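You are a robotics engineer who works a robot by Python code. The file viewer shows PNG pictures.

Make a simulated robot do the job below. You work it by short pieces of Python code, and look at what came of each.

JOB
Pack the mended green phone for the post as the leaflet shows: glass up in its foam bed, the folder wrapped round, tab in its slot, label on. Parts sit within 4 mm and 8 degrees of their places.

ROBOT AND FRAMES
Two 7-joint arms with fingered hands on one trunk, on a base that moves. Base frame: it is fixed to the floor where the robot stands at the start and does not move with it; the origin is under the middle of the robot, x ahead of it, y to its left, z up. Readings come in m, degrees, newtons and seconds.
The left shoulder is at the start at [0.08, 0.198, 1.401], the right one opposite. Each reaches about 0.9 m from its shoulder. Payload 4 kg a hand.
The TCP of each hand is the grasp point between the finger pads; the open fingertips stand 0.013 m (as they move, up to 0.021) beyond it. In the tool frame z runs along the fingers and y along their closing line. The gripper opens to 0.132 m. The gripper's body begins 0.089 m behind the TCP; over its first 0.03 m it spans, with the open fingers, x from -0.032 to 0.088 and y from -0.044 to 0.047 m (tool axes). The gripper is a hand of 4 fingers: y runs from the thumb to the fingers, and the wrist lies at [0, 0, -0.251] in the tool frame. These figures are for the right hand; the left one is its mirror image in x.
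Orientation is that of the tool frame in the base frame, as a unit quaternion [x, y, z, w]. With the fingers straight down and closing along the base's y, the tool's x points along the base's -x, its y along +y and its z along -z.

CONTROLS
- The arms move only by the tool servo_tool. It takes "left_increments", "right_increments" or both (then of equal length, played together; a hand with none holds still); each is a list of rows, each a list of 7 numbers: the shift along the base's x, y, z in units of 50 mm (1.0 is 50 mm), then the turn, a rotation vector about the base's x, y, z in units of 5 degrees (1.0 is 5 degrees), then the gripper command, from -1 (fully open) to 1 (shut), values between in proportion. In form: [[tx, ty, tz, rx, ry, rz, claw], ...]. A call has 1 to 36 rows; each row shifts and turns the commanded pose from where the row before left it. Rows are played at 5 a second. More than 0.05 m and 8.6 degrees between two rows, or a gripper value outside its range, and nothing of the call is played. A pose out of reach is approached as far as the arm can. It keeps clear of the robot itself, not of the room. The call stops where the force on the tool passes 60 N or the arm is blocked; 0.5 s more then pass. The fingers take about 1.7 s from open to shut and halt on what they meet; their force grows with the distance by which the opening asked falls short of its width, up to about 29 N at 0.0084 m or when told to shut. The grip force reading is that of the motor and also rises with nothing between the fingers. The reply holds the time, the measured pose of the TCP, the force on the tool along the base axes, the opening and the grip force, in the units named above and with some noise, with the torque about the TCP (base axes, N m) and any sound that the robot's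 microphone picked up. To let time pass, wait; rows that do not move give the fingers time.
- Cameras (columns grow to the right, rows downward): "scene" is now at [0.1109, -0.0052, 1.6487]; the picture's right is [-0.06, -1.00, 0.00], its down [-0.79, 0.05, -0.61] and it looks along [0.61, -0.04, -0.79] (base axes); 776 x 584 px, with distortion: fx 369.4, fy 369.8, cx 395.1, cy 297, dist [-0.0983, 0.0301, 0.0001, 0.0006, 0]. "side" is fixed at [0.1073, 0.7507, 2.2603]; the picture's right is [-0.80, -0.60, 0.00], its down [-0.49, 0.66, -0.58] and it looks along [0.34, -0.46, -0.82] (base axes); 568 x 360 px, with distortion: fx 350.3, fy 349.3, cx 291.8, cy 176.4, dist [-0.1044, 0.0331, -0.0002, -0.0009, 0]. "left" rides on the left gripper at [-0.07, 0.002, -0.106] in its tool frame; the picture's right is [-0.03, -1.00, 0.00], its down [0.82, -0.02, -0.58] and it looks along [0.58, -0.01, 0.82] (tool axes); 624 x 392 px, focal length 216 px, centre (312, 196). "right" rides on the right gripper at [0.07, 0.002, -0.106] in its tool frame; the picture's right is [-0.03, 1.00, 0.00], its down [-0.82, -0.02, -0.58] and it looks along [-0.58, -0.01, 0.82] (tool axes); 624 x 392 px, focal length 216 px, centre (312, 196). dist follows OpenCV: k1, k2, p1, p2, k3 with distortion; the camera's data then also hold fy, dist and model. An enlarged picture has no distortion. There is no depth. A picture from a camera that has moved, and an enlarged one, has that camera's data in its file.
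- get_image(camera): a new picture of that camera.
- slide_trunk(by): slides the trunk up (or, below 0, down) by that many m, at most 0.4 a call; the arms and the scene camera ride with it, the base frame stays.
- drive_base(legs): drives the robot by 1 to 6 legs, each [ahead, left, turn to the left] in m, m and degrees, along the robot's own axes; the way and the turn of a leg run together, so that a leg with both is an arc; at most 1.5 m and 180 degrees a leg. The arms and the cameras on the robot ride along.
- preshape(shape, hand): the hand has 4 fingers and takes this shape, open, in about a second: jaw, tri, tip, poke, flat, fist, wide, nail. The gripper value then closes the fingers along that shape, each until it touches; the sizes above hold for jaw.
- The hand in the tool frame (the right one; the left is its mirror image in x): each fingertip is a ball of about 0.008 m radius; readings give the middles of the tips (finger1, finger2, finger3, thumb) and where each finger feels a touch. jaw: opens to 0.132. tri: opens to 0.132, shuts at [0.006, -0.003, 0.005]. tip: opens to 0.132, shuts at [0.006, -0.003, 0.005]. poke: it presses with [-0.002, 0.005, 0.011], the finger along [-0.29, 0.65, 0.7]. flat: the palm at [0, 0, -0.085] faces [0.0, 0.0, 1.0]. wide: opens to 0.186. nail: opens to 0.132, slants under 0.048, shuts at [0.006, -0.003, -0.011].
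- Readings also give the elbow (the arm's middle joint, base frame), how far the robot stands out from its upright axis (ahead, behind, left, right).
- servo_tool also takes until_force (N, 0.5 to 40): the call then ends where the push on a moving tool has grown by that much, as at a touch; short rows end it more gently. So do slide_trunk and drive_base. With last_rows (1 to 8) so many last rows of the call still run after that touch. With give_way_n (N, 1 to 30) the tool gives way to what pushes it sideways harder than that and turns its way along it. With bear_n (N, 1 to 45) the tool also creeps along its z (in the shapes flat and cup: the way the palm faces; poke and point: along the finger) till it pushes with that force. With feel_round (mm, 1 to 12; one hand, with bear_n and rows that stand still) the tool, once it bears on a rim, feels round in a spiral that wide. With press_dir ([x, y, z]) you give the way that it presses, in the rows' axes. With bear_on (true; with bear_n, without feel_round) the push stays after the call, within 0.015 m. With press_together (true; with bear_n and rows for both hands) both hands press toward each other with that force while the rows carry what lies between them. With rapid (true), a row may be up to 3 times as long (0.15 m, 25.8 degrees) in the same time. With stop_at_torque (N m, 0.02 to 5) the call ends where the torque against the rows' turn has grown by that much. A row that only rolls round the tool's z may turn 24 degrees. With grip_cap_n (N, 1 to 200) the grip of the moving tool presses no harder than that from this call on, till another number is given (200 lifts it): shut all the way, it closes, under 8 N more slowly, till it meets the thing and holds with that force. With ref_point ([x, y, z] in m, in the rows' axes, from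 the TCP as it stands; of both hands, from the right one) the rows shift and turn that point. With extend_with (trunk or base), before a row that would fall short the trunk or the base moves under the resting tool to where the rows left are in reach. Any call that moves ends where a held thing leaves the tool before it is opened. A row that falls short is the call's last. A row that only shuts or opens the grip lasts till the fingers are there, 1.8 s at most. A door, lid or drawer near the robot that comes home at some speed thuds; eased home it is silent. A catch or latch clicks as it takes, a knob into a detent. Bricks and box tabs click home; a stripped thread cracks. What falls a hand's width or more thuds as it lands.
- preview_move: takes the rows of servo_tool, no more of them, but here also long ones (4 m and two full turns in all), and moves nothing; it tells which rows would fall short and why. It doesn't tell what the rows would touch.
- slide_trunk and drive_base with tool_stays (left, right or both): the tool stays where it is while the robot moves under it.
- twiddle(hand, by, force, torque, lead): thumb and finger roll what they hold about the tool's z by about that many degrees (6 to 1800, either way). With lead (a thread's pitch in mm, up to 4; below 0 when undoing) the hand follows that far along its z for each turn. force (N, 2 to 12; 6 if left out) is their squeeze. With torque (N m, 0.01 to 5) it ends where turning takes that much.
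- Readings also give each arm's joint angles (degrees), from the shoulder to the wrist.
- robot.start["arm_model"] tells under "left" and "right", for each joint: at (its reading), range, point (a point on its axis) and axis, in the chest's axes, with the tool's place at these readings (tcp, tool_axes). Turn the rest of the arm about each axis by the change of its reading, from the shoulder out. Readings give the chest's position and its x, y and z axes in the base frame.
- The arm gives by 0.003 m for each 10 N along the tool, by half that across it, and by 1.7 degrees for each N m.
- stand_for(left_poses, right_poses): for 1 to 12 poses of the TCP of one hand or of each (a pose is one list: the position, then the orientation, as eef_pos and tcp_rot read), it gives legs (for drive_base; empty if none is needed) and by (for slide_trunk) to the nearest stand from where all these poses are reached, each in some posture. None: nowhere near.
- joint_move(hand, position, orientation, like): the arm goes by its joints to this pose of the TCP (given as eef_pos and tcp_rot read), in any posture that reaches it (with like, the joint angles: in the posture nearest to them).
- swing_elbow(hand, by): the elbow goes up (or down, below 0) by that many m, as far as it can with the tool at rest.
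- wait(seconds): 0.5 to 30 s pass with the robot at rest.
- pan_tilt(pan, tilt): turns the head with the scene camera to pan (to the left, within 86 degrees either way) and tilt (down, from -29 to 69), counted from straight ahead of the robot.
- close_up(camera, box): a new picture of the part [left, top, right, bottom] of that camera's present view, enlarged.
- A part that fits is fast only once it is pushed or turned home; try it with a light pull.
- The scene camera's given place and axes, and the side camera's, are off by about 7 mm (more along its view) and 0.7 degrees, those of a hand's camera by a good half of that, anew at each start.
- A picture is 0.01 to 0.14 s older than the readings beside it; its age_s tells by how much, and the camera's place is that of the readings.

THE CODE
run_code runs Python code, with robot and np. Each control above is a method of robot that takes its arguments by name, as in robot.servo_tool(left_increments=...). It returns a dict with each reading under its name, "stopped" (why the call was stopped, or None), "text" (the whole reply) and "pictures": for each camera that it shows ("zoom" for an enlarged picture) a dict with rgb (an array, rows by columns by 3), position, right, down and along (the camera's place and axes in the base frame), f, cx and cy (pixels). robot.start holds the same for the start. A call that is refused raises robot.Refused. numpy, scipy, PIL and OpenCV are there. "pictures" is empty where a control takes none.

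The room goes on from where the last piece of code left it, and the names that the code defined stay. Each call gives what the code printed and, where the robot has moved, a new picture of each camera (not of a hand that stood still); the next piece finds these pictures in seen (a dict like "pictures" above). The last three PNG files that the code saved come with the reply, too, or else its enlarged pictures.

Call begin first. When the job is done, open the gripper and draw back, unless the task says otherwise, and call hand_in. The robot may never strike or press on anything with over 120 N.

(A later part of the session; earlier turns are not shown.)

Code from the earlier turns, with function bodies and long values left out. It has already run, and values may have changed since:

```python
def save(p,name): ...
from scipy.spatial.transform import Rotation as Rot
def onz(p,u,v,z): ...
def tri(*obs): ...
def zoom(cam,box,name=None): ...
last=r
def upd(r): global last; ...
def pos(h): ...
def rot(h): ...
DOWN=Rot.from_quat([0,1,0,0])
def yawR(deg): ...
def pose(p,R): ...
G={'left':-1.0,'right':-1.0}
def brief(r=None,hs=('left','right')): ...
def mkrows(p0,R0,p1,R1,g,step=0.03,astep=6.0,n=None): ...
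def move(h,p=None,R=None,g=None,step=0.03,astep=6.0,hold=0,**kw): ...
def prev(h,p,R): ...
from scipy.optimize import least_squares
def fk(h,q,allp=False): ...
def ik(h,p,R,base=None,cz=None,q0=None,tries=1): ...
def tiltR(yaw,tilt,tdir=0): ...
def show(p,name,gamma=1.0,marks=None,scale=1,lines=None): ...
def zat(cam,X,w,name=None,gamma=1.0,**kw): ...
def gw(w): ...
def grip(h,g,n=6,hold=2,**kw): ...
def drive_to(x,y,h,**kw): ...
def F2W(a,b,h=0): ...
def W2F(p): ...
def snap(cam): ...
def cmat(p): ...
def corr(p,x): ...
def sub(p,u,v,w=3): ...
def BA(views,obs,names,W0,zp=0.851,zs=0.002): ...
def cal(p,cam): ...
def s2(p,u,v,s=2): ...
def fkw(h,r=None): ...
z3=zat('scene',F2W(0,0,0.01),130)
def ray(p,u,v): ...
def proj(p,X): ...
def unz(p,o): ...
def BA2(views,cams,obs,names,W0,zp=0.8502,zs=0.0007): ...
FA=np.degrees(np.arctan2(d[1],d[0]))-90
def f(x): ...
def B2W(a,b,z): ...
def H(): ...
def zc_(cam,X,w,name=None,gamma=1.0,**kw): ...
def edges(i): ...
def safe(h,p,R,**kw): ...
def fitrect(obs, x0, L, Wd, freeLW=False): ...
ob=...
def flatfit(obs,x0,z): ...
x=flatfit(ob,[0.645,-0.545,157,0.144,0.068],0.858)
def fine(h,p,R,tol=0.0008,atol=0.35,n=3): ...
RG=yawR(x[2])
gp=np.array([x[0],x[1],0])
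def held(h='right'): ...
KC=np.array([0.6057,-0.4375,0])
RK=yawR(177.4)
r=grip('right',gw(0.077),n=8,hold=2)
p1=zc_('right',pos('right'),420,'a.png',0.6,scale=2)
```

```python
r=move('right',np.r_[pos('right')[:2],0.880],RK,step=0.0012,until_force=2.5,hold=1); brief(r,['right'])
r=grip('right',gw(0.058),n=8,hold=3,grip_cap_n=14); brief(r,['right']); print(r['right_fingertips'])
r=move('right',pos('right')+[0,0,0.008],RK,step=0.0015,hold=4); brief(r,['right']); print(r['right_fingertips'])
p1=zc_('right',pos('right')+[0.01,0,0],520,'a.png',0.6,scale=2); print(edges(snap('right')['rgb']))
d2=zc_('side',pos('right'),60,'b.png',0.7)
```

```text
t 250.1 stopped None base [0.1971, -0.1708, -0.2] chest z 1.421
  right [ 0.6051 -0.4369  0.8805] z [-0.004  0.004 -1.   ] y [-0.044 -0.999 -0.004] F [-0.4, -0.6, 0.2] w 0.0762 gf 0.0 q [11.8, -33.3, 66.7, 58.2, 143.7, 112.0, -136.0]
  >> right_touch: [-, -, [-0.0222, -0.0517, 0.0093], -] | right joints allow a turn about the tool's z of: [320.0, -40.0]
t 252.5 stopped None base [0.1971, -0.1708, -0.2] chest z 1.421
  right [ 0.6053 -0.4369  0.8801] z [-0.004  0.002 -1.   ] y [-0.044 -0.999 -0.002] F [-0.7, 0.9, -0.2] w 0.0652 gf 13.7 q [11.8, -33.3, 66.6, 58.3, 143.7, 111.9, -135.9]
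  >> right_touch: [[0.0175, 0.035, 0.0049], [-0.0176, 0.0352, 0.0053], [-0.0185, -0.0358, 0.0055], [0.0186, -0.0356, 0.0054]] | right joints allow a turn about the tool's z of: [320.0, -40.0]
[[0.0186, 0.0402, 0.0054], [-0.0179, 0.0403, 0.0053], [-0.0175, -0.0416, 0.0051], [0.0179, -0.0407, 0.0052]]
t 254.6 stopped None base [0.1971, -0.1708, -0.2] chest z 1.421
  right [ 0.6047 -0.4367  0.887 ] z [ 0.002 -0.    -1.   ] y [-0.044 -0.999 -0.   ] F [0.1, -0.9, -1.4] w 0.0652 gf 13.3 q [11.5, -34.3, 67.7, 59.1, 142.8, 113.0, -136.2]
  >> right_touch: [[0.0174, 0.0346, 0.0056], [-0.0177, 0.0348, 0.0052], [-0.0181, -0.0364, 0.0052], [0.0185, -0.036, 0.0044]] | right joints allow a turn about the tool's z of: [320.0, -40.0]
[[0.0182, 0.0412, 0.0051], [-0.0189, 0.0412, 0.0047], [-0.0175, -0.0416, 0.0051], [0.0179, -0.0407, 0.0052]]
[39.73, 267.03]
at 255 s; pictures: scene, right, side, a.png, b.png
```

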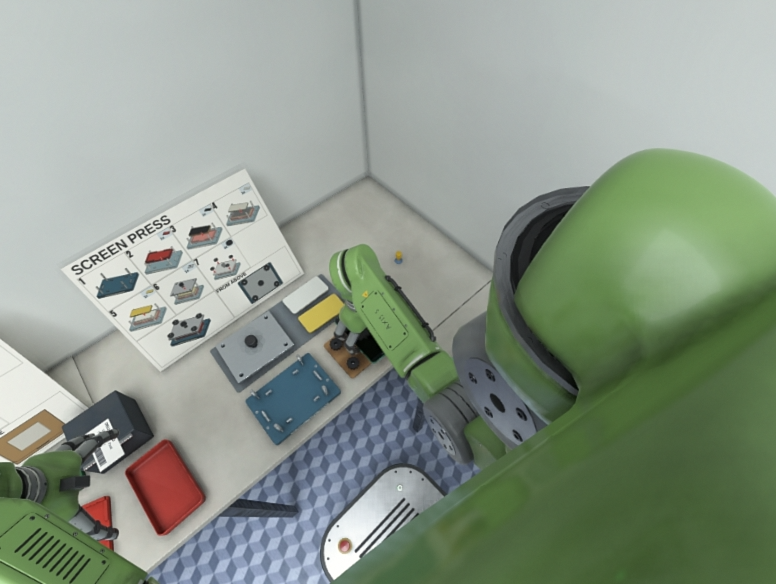

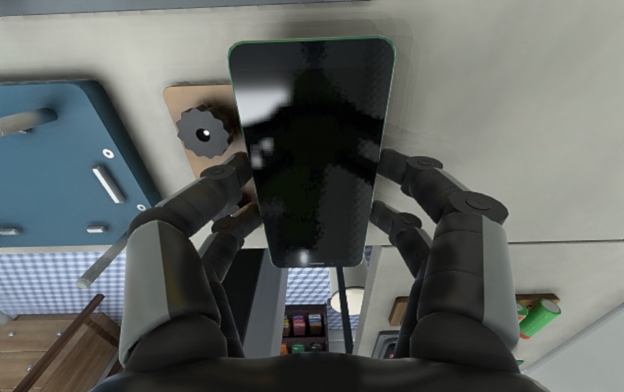

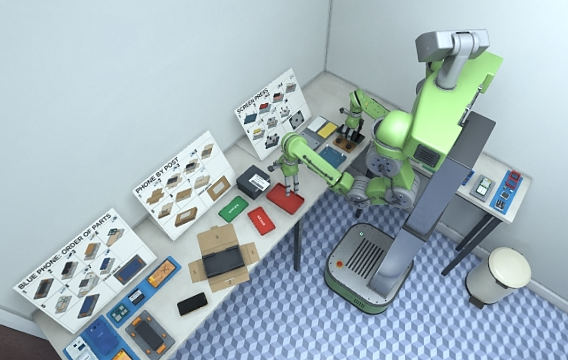

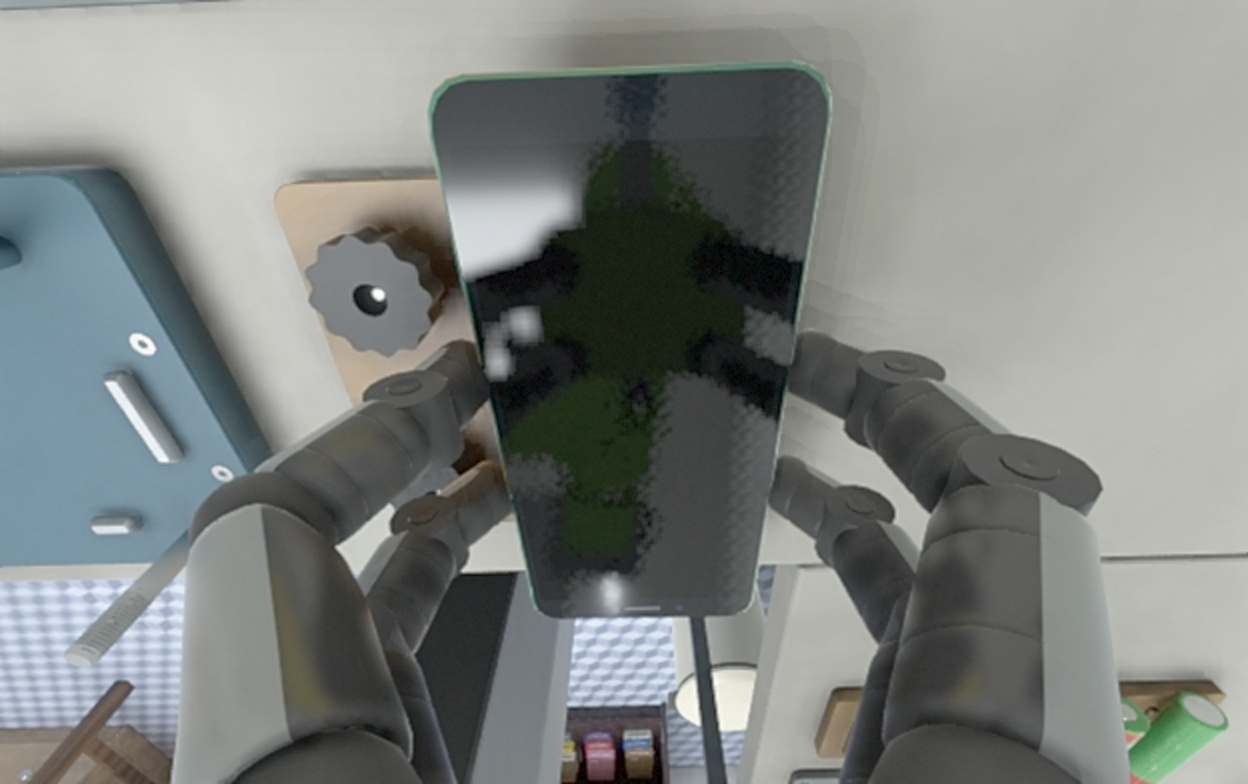

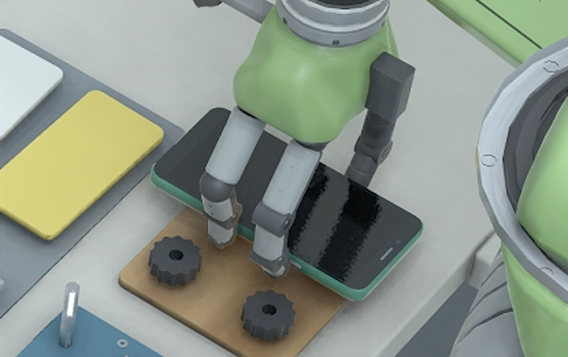

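```python
r=safe('right',[0.61,-0.44,0.897],RK,step=0.004)
r=safe('right',[0.635,-0.56,0.897],yawR(165),step=0.008,astep=2); assert held()
r=safe('right',[0.635,-0.55,0.897],yawR(FA+90),step=0.008,astep=3); brief(r,['right']); assert held()
print(edges(snap('right')['rgb']))
r=safe('right',[0.635,-0.50,0.955],yawR(FA+90),step=0.008,astep=3); assert held()
r=safe('right',[0.66,-0.34,0.955],yawR(FA+90),step=0.012,astep=3); brief(r,['right']); assert held()
print(edges(snap('right')['rgb']))
```

```text
t 266.9 stopped None base [0.1971, -0.1708, -0.2] chest z 1.4205
  right [ 0.6343 -0.5497  0.8943] z [-0.011 -0.001 -1.   ] y [-0.847  0.531  0.008] F [-0.6, 0.5, -1.0] w 0.0652 gf 13.9 q [26.5, -12.2, 49.8, 59.5, 138.5, 120.6, -35.8]
  >> right_touch: [[0.0182, 0.0342, 0.0053], [-0.0181, 0.0346, 0.0049], [-0.0177, -0.0352, 0.0048], [0.0183, -0.036, 0.0044]] | right joints allow a turn about the tool's z of: [210.0, -140.0]
[39.54, 262.49]
t 272.4 stopped None base [0.1971, -0.1708, -0.2] chest z 1.4231
  right [ 0.6611 -0.3389  0.9534] z [ 0.004 -0.003 -1.   ] y [-0.847  0.531 -0.004] F [0.1, -0.5, -2.2] w 0.0652 gf 14.3 q [-4.5, -17.9, 56.5, 67.9, 129.5, 135.0, -14.0]
  >> right_touch: [[0.0181, 0.0347, 0.0051], [-0.0178, 0.0351, 0.0051], [-0.0175, -0.0359, 0.0049], [0.018, -0.0356, 0.0054]] | right joints allow a turn about the tool's z of: [200.0, -170.0]
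[39.6, 266.7]
at 272 s; pictures: scene, right, side
```

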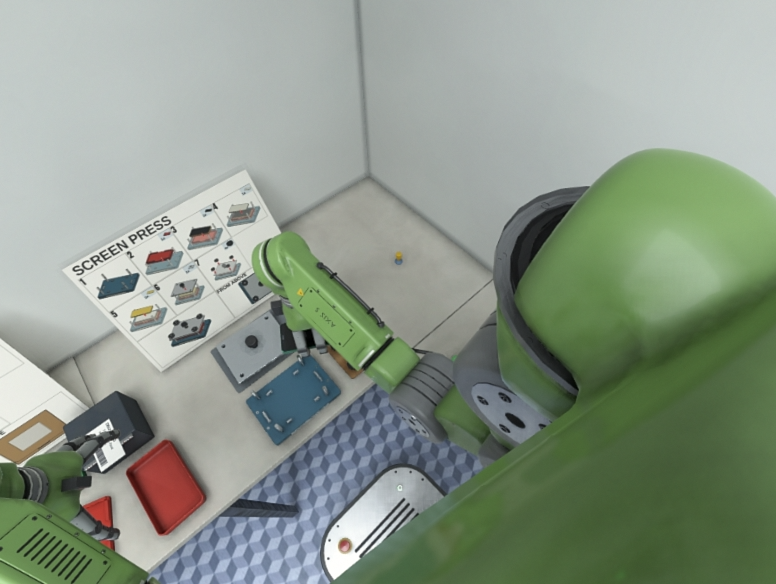

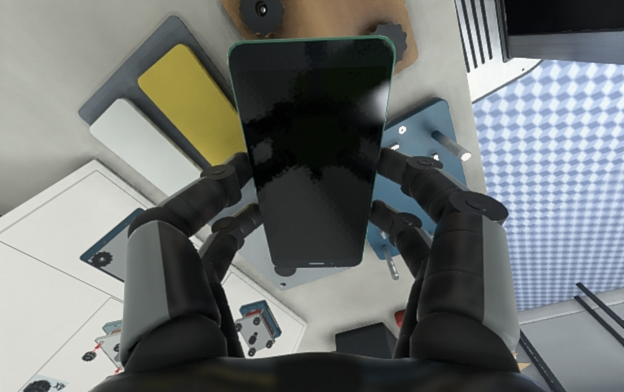

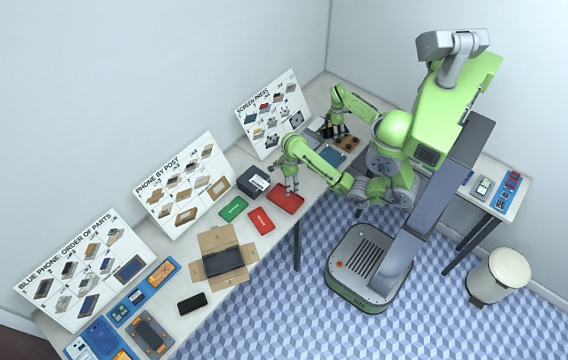

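```python
r=drive_to(0.185,0.15,0,until_force=12); brief(r,['right']); assert held(); print(edges(snap('right')['rgb']))
r=drive_to(0.19,0.64,0,until_force=12); brief(r); assert held(); print(edges(snap('right')['rgb']))
r=upd(robot.pan_tilt(pan=-15,tilt=60))
```

```text
t 279.2 stopped None base [0.1851, 0.1477, -0.5] chest z 1.4228
  right [ 0.6499 -0.0188  0.9545] z [ 0.001 -0.002 -1.   ] y [-0.847  0.531 -0.002] F [0.2, -0.1, -2.0] w 0.0651 gf 14.0 q [-4.4, -18.0, 56.5, 68.0, 129.6, 135.0, -14.1]
  >> right_touch: [[0.0182, 0.0352, 0.0043], [-0.0183, 0.0356, 0.0054], [-0.0175, -0.0359, 0.0046], [0.0177, -0.0365, 0.0062]]
[37.35, 262.61]
t 289.4 stopped None base [0.187, 0.6424, -0.0] chest z 1.4223
  left [0.6284 0.9021 1.0491] z [ 0.178 -0.001 -0.984] y [-0.854  0.496 -0.154] F [0.4, 0.2, 0.0] w 0.132 gf 0.0 q [11.4, -31.6, 68.4, 85.0, 124.0, 145.6, -98.4]
  right [0.6518 0.4729 0.9525] z [ 0.004  0.    -1.   ] y [-0.848  0.53  -0.004] F [-0.4, -0.1, -1.0] w 0.0651 gf 14.0 q [-4.4, -18.0, 56.5, 68.0, 129.7, 135.0, -14.1]
  >> right_touch: [[0.018, 0.0347, 0.0049], [-0.0181, 0.0346, 0.0048], [-0.0189, -0.0362, 0.0054], [0.0182, -0.0365, 0.0046]]
[39.7, 266.64]
at 291 s; pictures: scene, right, left, side
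```

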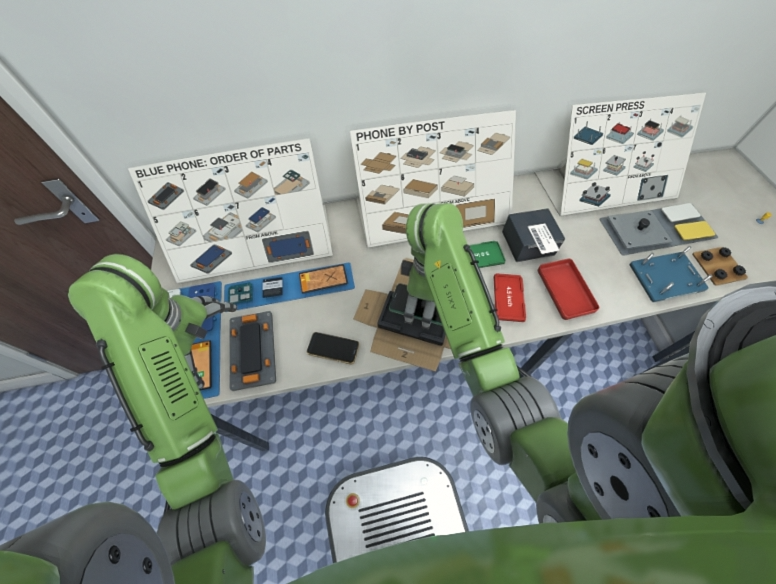

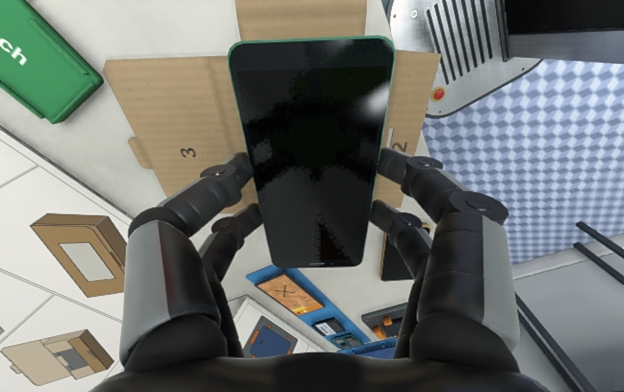

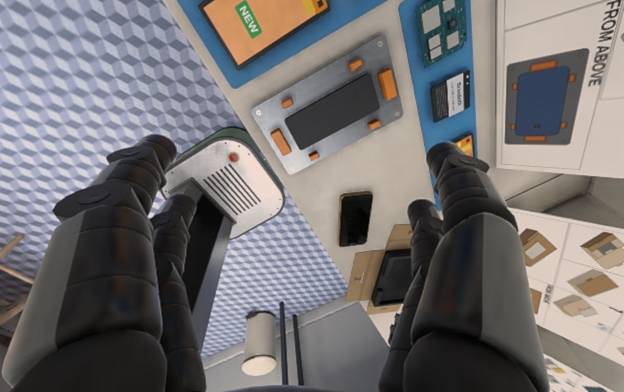

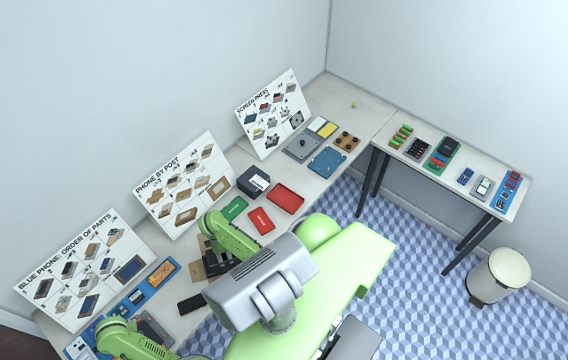

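```python
r=safe('right',F2W(0,0.07,0.075),yawR(FA+90),step=0.01); assert held(); r=upd(robot.wait(seconds=0.5))
g1=cal(zoom('right',[112,0,512,290]),'right'); g1['tp']=pos('right'); g1['tR']=rot('right'); show(g1,'a.png',0.55,scale=2)
r=safe('right',F2W(0,0.0,0.055),yawR(FA+90),step=0.01); assert held()
r=safe('left',F2W(-0.05,0.24,0.12),tiltR(FA+90,0))
r=safe('left',F2W(-0.0,0.20,0.06),tiltR(FA+90,0)); r=upd(robot.wait(seconds=0.5)); brief(r)
g2=zc_('left',F2W(0,0.03,0.025),190,'b.png',0.55,scale=2)
```

```text
t 299.7 stopped None base [0.1869, 0.6423, -0.0] chest z 1.419
  left [0.7712 0.6502 0.9105] z [-0.003  0.001 -1.   ] y [-0.846  0.534  0.003] F [-0.6, -0.4, 0.4] w 0.132 gf 0.2 q [-20.5, 28.2, 20.0, 44.6, 142.9, 113.2, -48.8]
  right [0.6665 0.478  0.9046] z [-0.008 -0.002 -1.   ] y [-0.849  0.529  0.006] F [-1.0, -0.7, -1.5] w 0.0651 gf 13.9 q [-5.5, -10.9, 45.7, 65.8, 135.4, 125.9, -7.1]
  >> right_touch: [[0.0177, 0.0346, 0.0042], [-0.0182, 0.0356, 0.0056], [-0.0185, -0.036, 0.0048], [0.018, -0.0361, 0.005]]
at 300 s; pictures: scene, right, left, side, a.png, b.png
```

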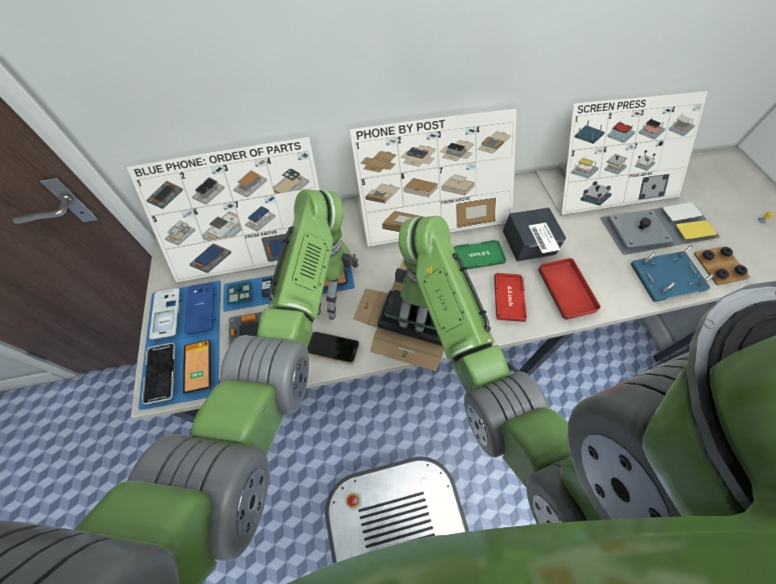

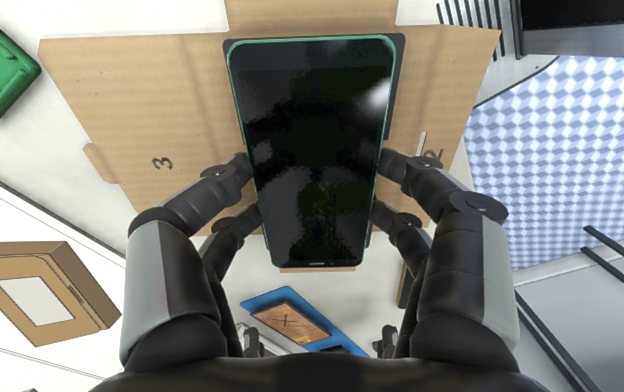

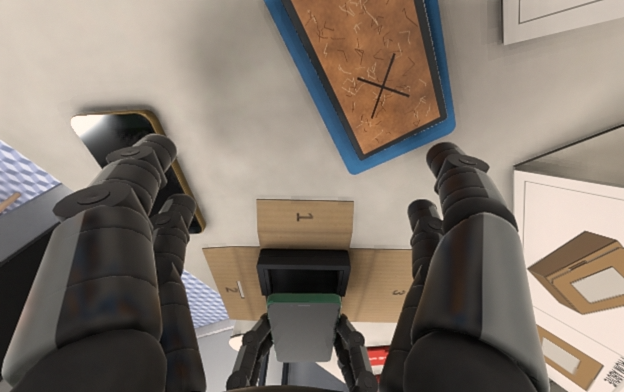

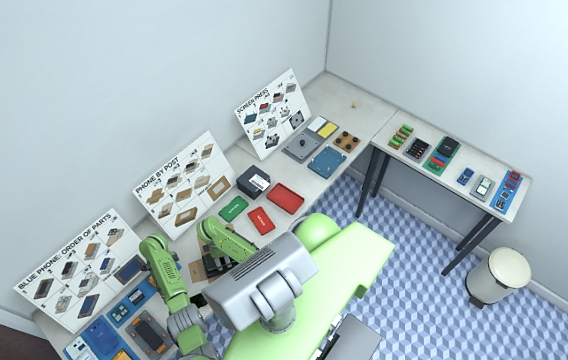

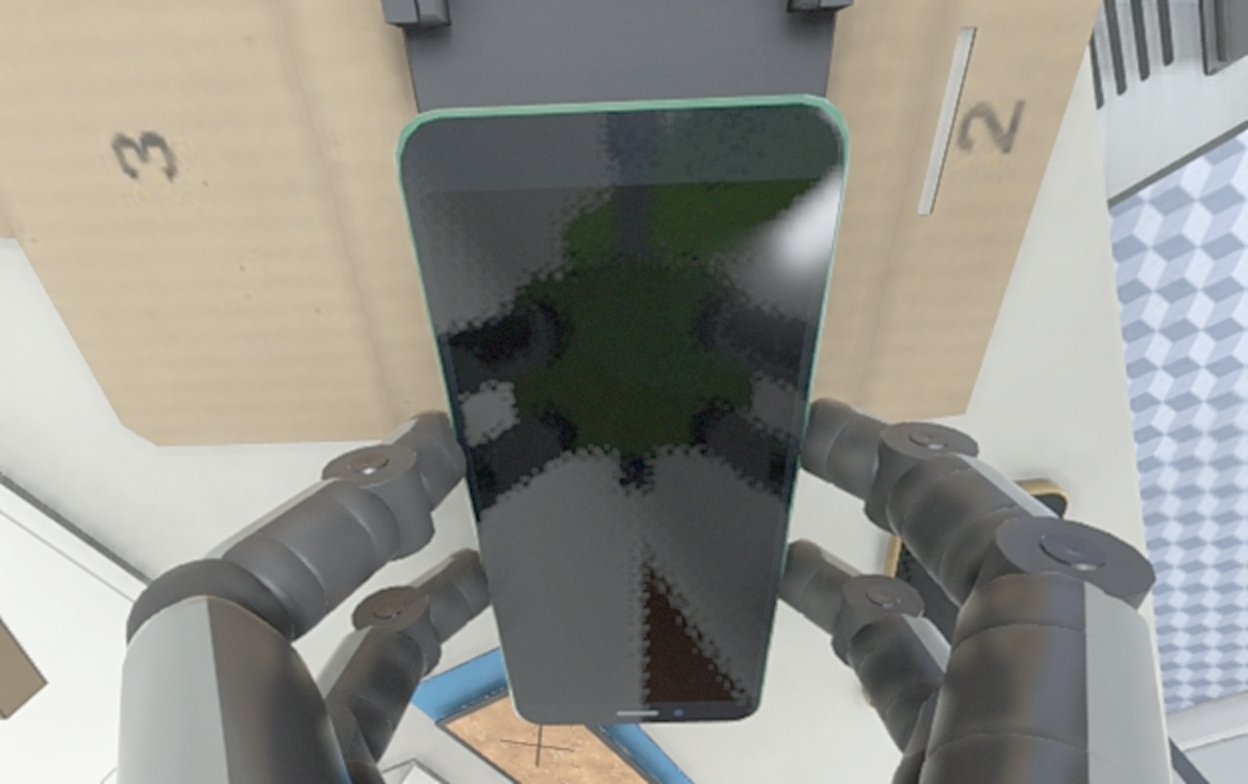

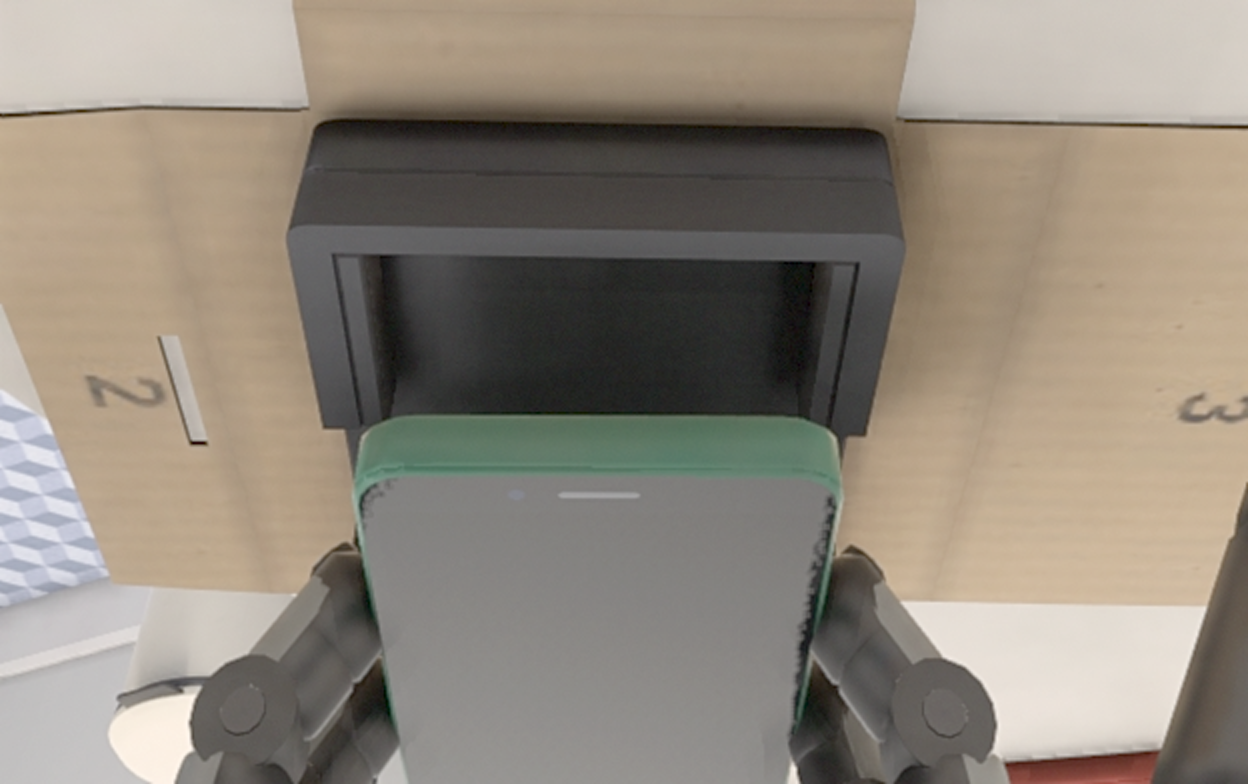

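```python
z3c=cal(z3,'scene')
for a,b in [((444,730),(333,253)),((461,370),(859,263)),((698,764),(323,428)),((704,341),(866,435))]:
    X,e=tri(s2(z3c,*a),s2(g2,*b)); print(W2F(X)*1000,e)
print('folder corners now',W2F(onz(*s2(g2,308,110),0.851))*1000,W2F(onz(*s2(g2,900,121),0.851))*1000)
for zz in (0.873,0.875):
    print(zz,[(W2F(onz(*s2(z3c,*uv),zz))[:2]*1000).round(1) for uv in [(461,370),(1179,371),(1196,731),(444,730),(414,811),(1246,812)]])
    print(zz,[(W2F(onz(*s2(g2,*uv),zz))[:2]*1000).round(1) for uv in [(859,263),(333,253),(323,428),(866,435)]])
print([(W2F(onz(*s2(z3c,*uv),0.851))[:2]*1000).round(1) for uv in [(414,811),(1246,812)]])
ob=[(*s2(g1,*uv),e) for uv,e in [((440,119),'-x'),((800,107),'-x'),((404,180),'-y'),((514,700),'-y'),((843,160),'+y'),((759,695),'+y'),((540,723),'+x'),((740,718),'+x')]]
x=fitrect(ob,np.r_[g1['tp'],FA+90,0,0],0.1455,0.069)
PinT=g1['tR'].inv().apply(x[:3]-g1['tp']); RinT=g1['tR'].inv()*Rot.from_euler('ZYX',x[3:6],degrees=True); print(PinT*1000,(RinT*DOWN.inv()).as_rotvec(degrees=True))
print('speaker',W2F(onz(*s2(g2,599,495),pos('right')[2]-PinT[2]))*1000, W2F(pos('right'))*1000)
```

```text
[-40.6927  76.086   24.043 ] [0.0, 0.0]
[41.0777 76.0175 24.3392] [0.0002, 0.0002]
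[-47.771   25.9409  23.7392] [0.0002, 0.0002]
[48.145  25.9221 23.8565] [0.0001, 0.0001]
folder corners now [-47.974   83.5756   2.    ] [50.0963 83.2008  2.    ]
0.873 [array([41. , 76.1]), array([ 40.6, -72.3]), array([-41.1, -72. ]), array([-40.7,  76.1]), array([-58. ,  81.2]), array([-58.4, -80.9])]
0.873 [array([41.4, 75.4]), array([-40.7,  76. ]), array([-47.5,  26.2]), array([48.2, 26. ])]
0.875 [array([39.9, 75.9]), array([ 39.5, -72.1]), array([-42. , -71.8]), array([-41.6,  75.9]), array([-58.9,  81. ]), array([-59.3, -80.7])]
0.875 [array([40.8, 78.1]), array([-40. ,  78.8]), array([-46.8,  29.7]), array([47.6, 29.5])]
[array([-48.2,  83.4]), array([-48.6, -83.3])]
fit [ 0.7006  0.5398  0.9234 58.0507  0.2474 -0.7278] res [ 0.  -0.1 -0.   0.2 -0.   0.3 -0.1 -0.1]
[1.1982 0.4984 1.6512] [ 0.5166  0.3918 -0.0557]
speaker [ 1.5234 61.8491 53.9488] [ 2.5335 -1.7934 55.6   ]
at 300 s; pictures: none, as the robot has not moved
```

```python
RP=yawR(FA+90)
tp=F2W(0.0007,0.0031,0.038)
r=move('right',tp,RP,step=0.004); r=fine('right',tp,RP,tol=0.0005,n=4); r=upd(robot.wait(seconds=0.5)); print(W2F(pos('right'))*1000); brief(r,['right'])
g2=zc_('left',F2W(0,0.05,0.025),160,'b.png',0.55,scale=2)
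g1=cal(zoom('right',[192,0,432,150]),'right'); show(g1,'a.png',0.55,scale=2)
```

```text
[ 0.3634  4.8715 38.4   ]
t 304.0 stopped None base [0.187, 0.6423, -0.0] chest z 1.4189
  right [0.6682 0.4848 0.8874] z [-0.002 -0.001 -1.   ] y [-0.849  0.528  0.001] F [-0.1, -1.0, -1.5] w 0.0648 gf 14.2 q [-6.1, -9.7, 42.5, 65.5, 138.0, 121.6, -4.1]
  >> right_touch: [[0.0179, 0.0344, 0.0045], [-0.0176, 0.0341, 0.0049], [-0.0184, -0.0365, 0.0053], [0.018, -0.0353, 0.0051]]
at 304 s; pictures: scene, right, side, b.png, a.png
```

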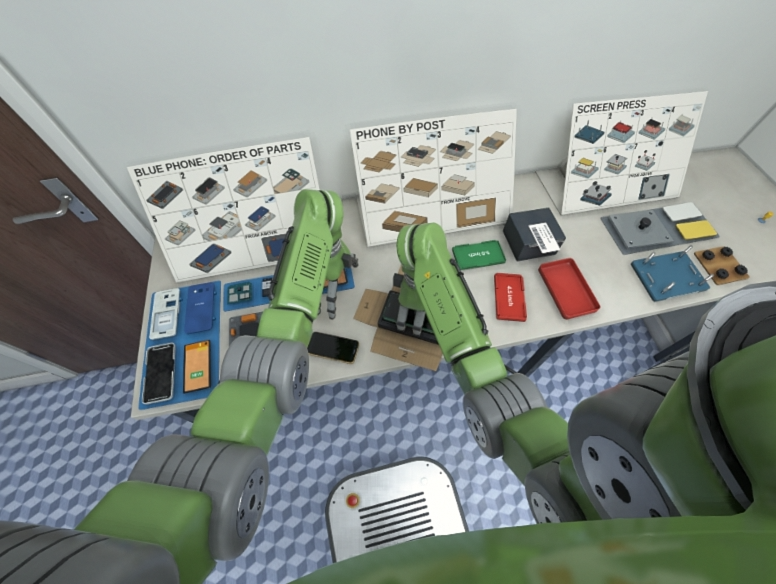

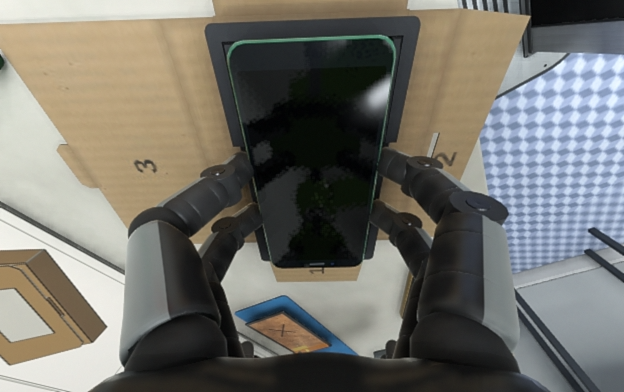

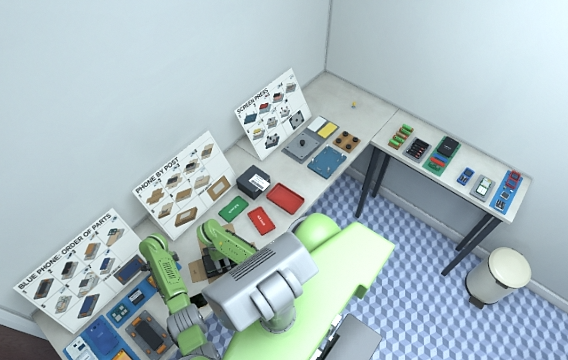

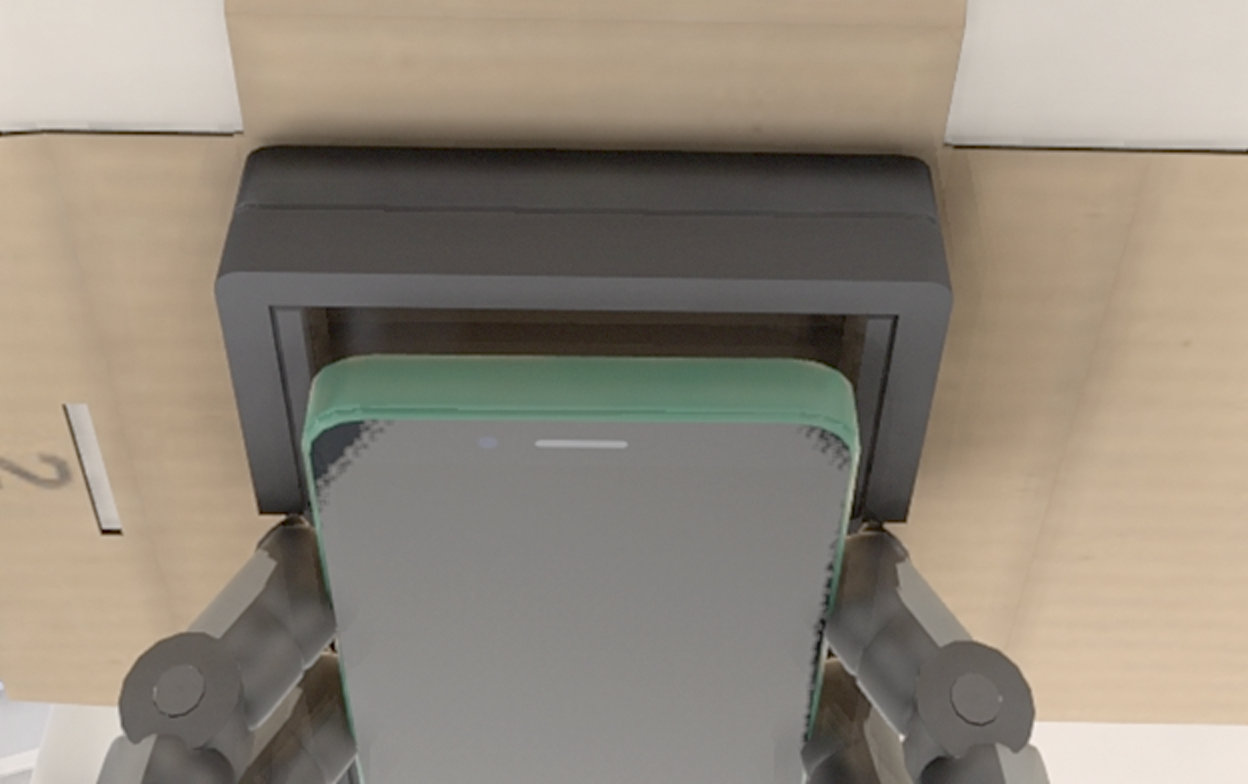

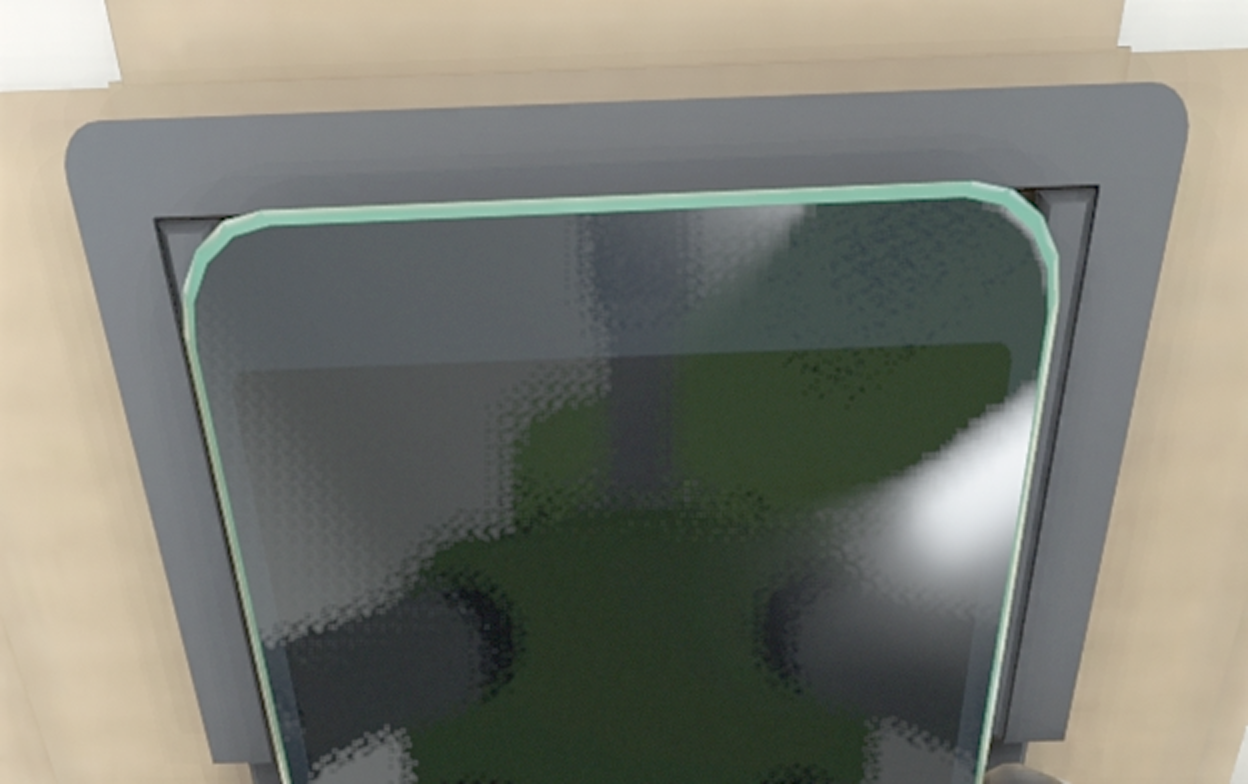

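```python
zt=pos('right')[2]-0.0025
print('phone near edge',[(W2F(onz(*s2(g1,*uv),zt))[:2]*1000).round(1) for uv in [(270,209),(970,182),(184,310),(1058,270),(281,780),(993,780)]])
print('pocket',[(W2F(onz(*s2(g1,*uv),0.873))[:2]*1000).round(1) for uv in [(155,217),(1099,185),(214,763),(1064,741),(100,121),(1160,82)]])
print('left view: phone top edge',[(W2F(onz(*s2(g2,*uv),zt))[:2]*1000).round(1) for uv in [(360,408),(800,414),(304,440),(859,450)]])
print('pocket',[(W2F(onz(*s2(g2,*uv),0.873))[:2]*1000).round(1) for uv in [(269,305),(897,314)]])
```

```text
phone near edge [array([ 27.6, -71.3]), array([-27.2, -71.6]), array([ 36.1, -64.8]), array([-35.2, -65.6]), array([ 36.4, -23.8]), array([-37. , -21.9])]
pocket [array([ 40.9, -71.3]), array([-41.3, -71.3]), array([ 47.7, -21.1]), array([-48.2, -21.2]), array([ 43.8, -78. ]), array([-44.9, -78.1])]
left view: phone top edge [array([-27.9,  71.4]), array([27.8, 71.4]), array([-35.6,  64.2]), array([36. , 63.5])]
pocket [array([-41. ,  75.7]), array([41.1, 75.6])]
at 304 s; pictures: none, as the robot has not moved
```

```python
def rel(h,da=0,db=0,dz=0,n=None,step=0.002,hold=0,rv=None,**kw):
    d=Rot.from_euler('z',FA,degrees=True).apply([da,db,dz])
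    n=n or int(max(1,np.ceil(np.linalg.norm(d)/step)))
    rv=np.zeros(3) if rv is None else np.array(rv,float)
    rows=[list(map(float,d/n/0.05))+list(map(float,rv/n/5))+[G[h]]]*n+[[0]*6+[G[h]]]*hold
    for i in range(0,len(rows),36):
        r=upd(robot.servo_tool(**{h+'_increments':rows[i:i+36]},**kw))
        if r['stopped']: break
    return r
r=rel('right',0,0.0006,0,hold=1)
r=rel('right',0,0,-0.012,step=0.001,until_force=3); r=upd(robot.wait(seconds=0.5)); brief(r,['right']); print(W2F(pos('right'))*1000,r['right_moment'])
g2=zc_('left',F2W(0,0.05,0.025),160,'b.png',0.55,scale=2)
g1=cal(zoom('right',[182,0,442,163]),'right'); show(g1,'a.png',0.55,scale=2)
```

```text
t 306.2 stopped None base [0.187, 0.6423, -0.0] chest z 1.4189
  right [0.6687 0.4861 0.8868] z [ 0.001  0.003 -1.   ] y [-0.848  0.53   0.001] F [0.2, 0.0, -0.4] w 0.0648 gf 13.7 q [-6.1, -9.3, 42.2, 65.3, 138.3, 121.3, -3.9]
  >> right_touch: [[0.0186, 0.0353, 0.0041], [-0.0192, 0.0365, 0.0061], [-0.0192, -0.0358, 0.0057], [0.0186, -0.0367, 0.0048]]
[ 0.0968  6.2385 37.8   ] [0.07, -0.03, 0.01]
at 306 s; pictures: scene, side, b.png, a.png
```

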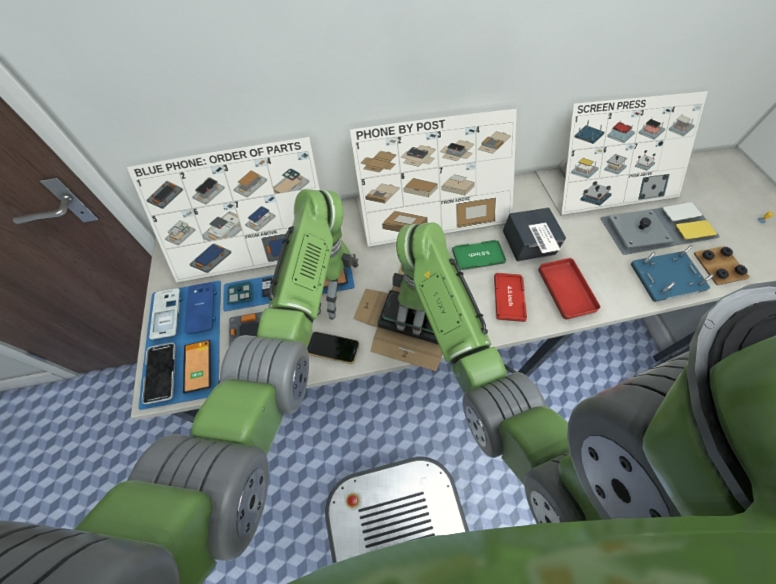

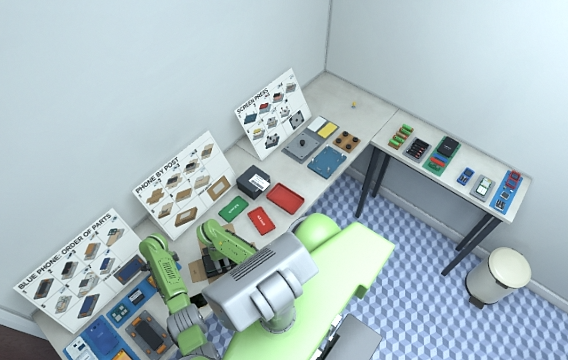

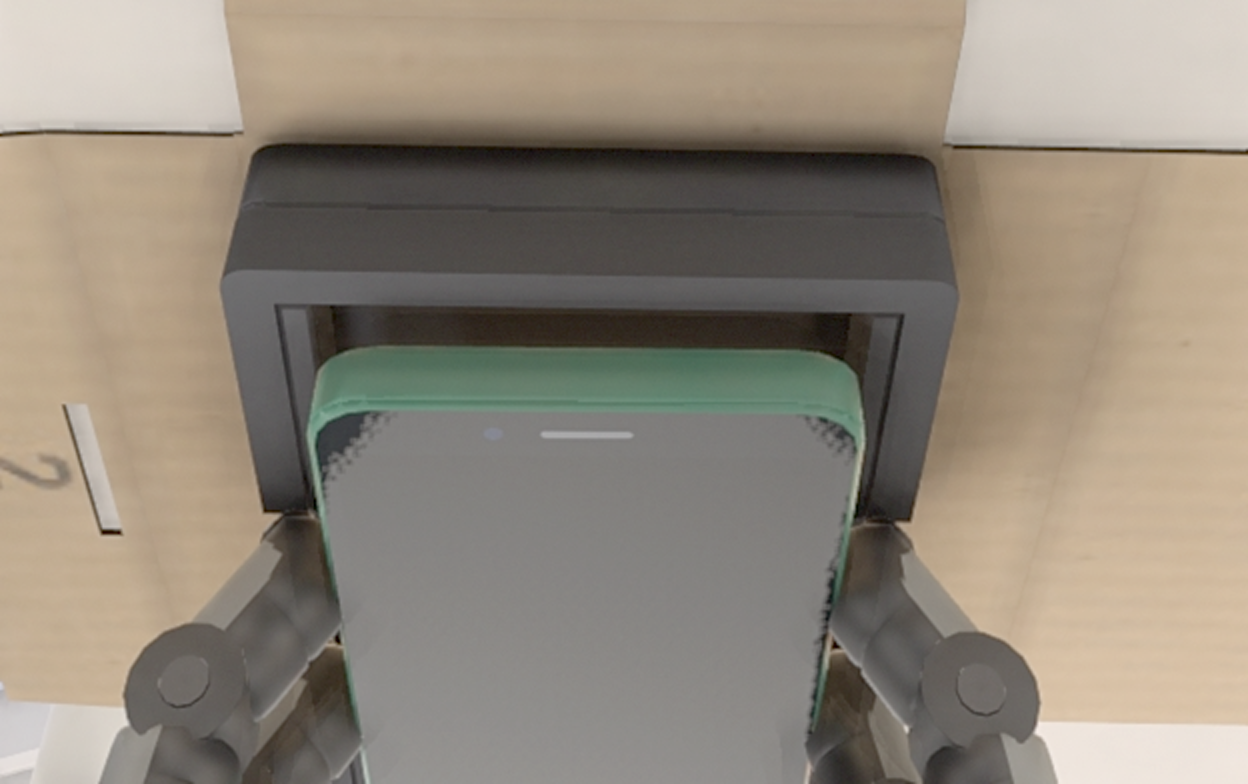

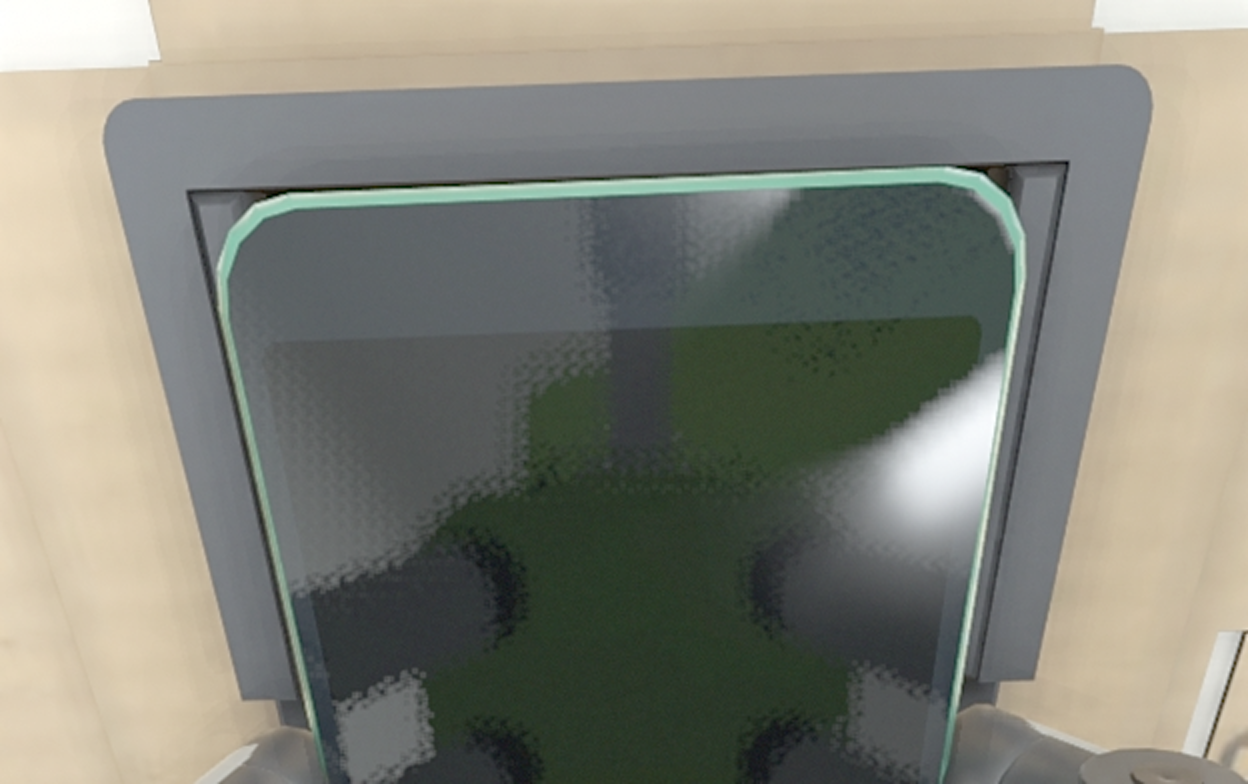

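```python
r=upd(robot.servo_tool(right_increments=[[0]*6+[G['right']]]*6,grip_cap_n=1.5)); brief(r,['right'])
r=grip('right',gw(0.078),n=10,hold=1); brief(r,['right'])
r=rel('right',0,0,0.012,step=0.003,hold=1)
g2=zc_('left',F2W(0,0.05,0.025),160,'b.png',0.55,scale=2)
g1=cal(zoom('right',[132,0,492,226]),'right'); show(g1,'a.png',0.55,scale=2)
```

```text
t 307.9 stopped None base [0.187, 0.6423, -0.0] chest z 1.4189
  right [0.6689 0.4861 0.8873] z [ 0.002  0.001 -1.   ] y [-0.848  0.53  -0.001] F [-0.3, 0.5, 1.0] w 0.0683 gf 1.3 q [-6.1, -9.4, 42.2, 65.4, 138.3, 121.3, -3.9]
  >> right_touch: [[0.0174, 0.0348, 0.0045], [-0.02, 0.039, 0.009], [-0.0197, -0.0404, 0.009], [0.0185, -0.0351, 0.0052]] | right joints allow a turn about the tool's z of: [180.0, -170.0]
t 310.2 stopped None base [0.187, 0.6423, -0.0] chest z 1.4189
  right [0.6689 0.4859 0.8872] z [ 0.001  0.003 -1.   ] y [-0.848  0.53   0.001] F [1.3, -1.2, 0.9] w 0.0778 gf 0.0 q [-6.0, -9.3, 42.2, 65.2, 138.2, 121.4, -4.0]
  >> right_touch: [-, [-0.0221, 0.0502, 0.0141], -, -] | right joints allow a turn about the tool's z of: [180.0, -170.0]
at 311 s; pictures: scene, right, side, b.png, a.png
```

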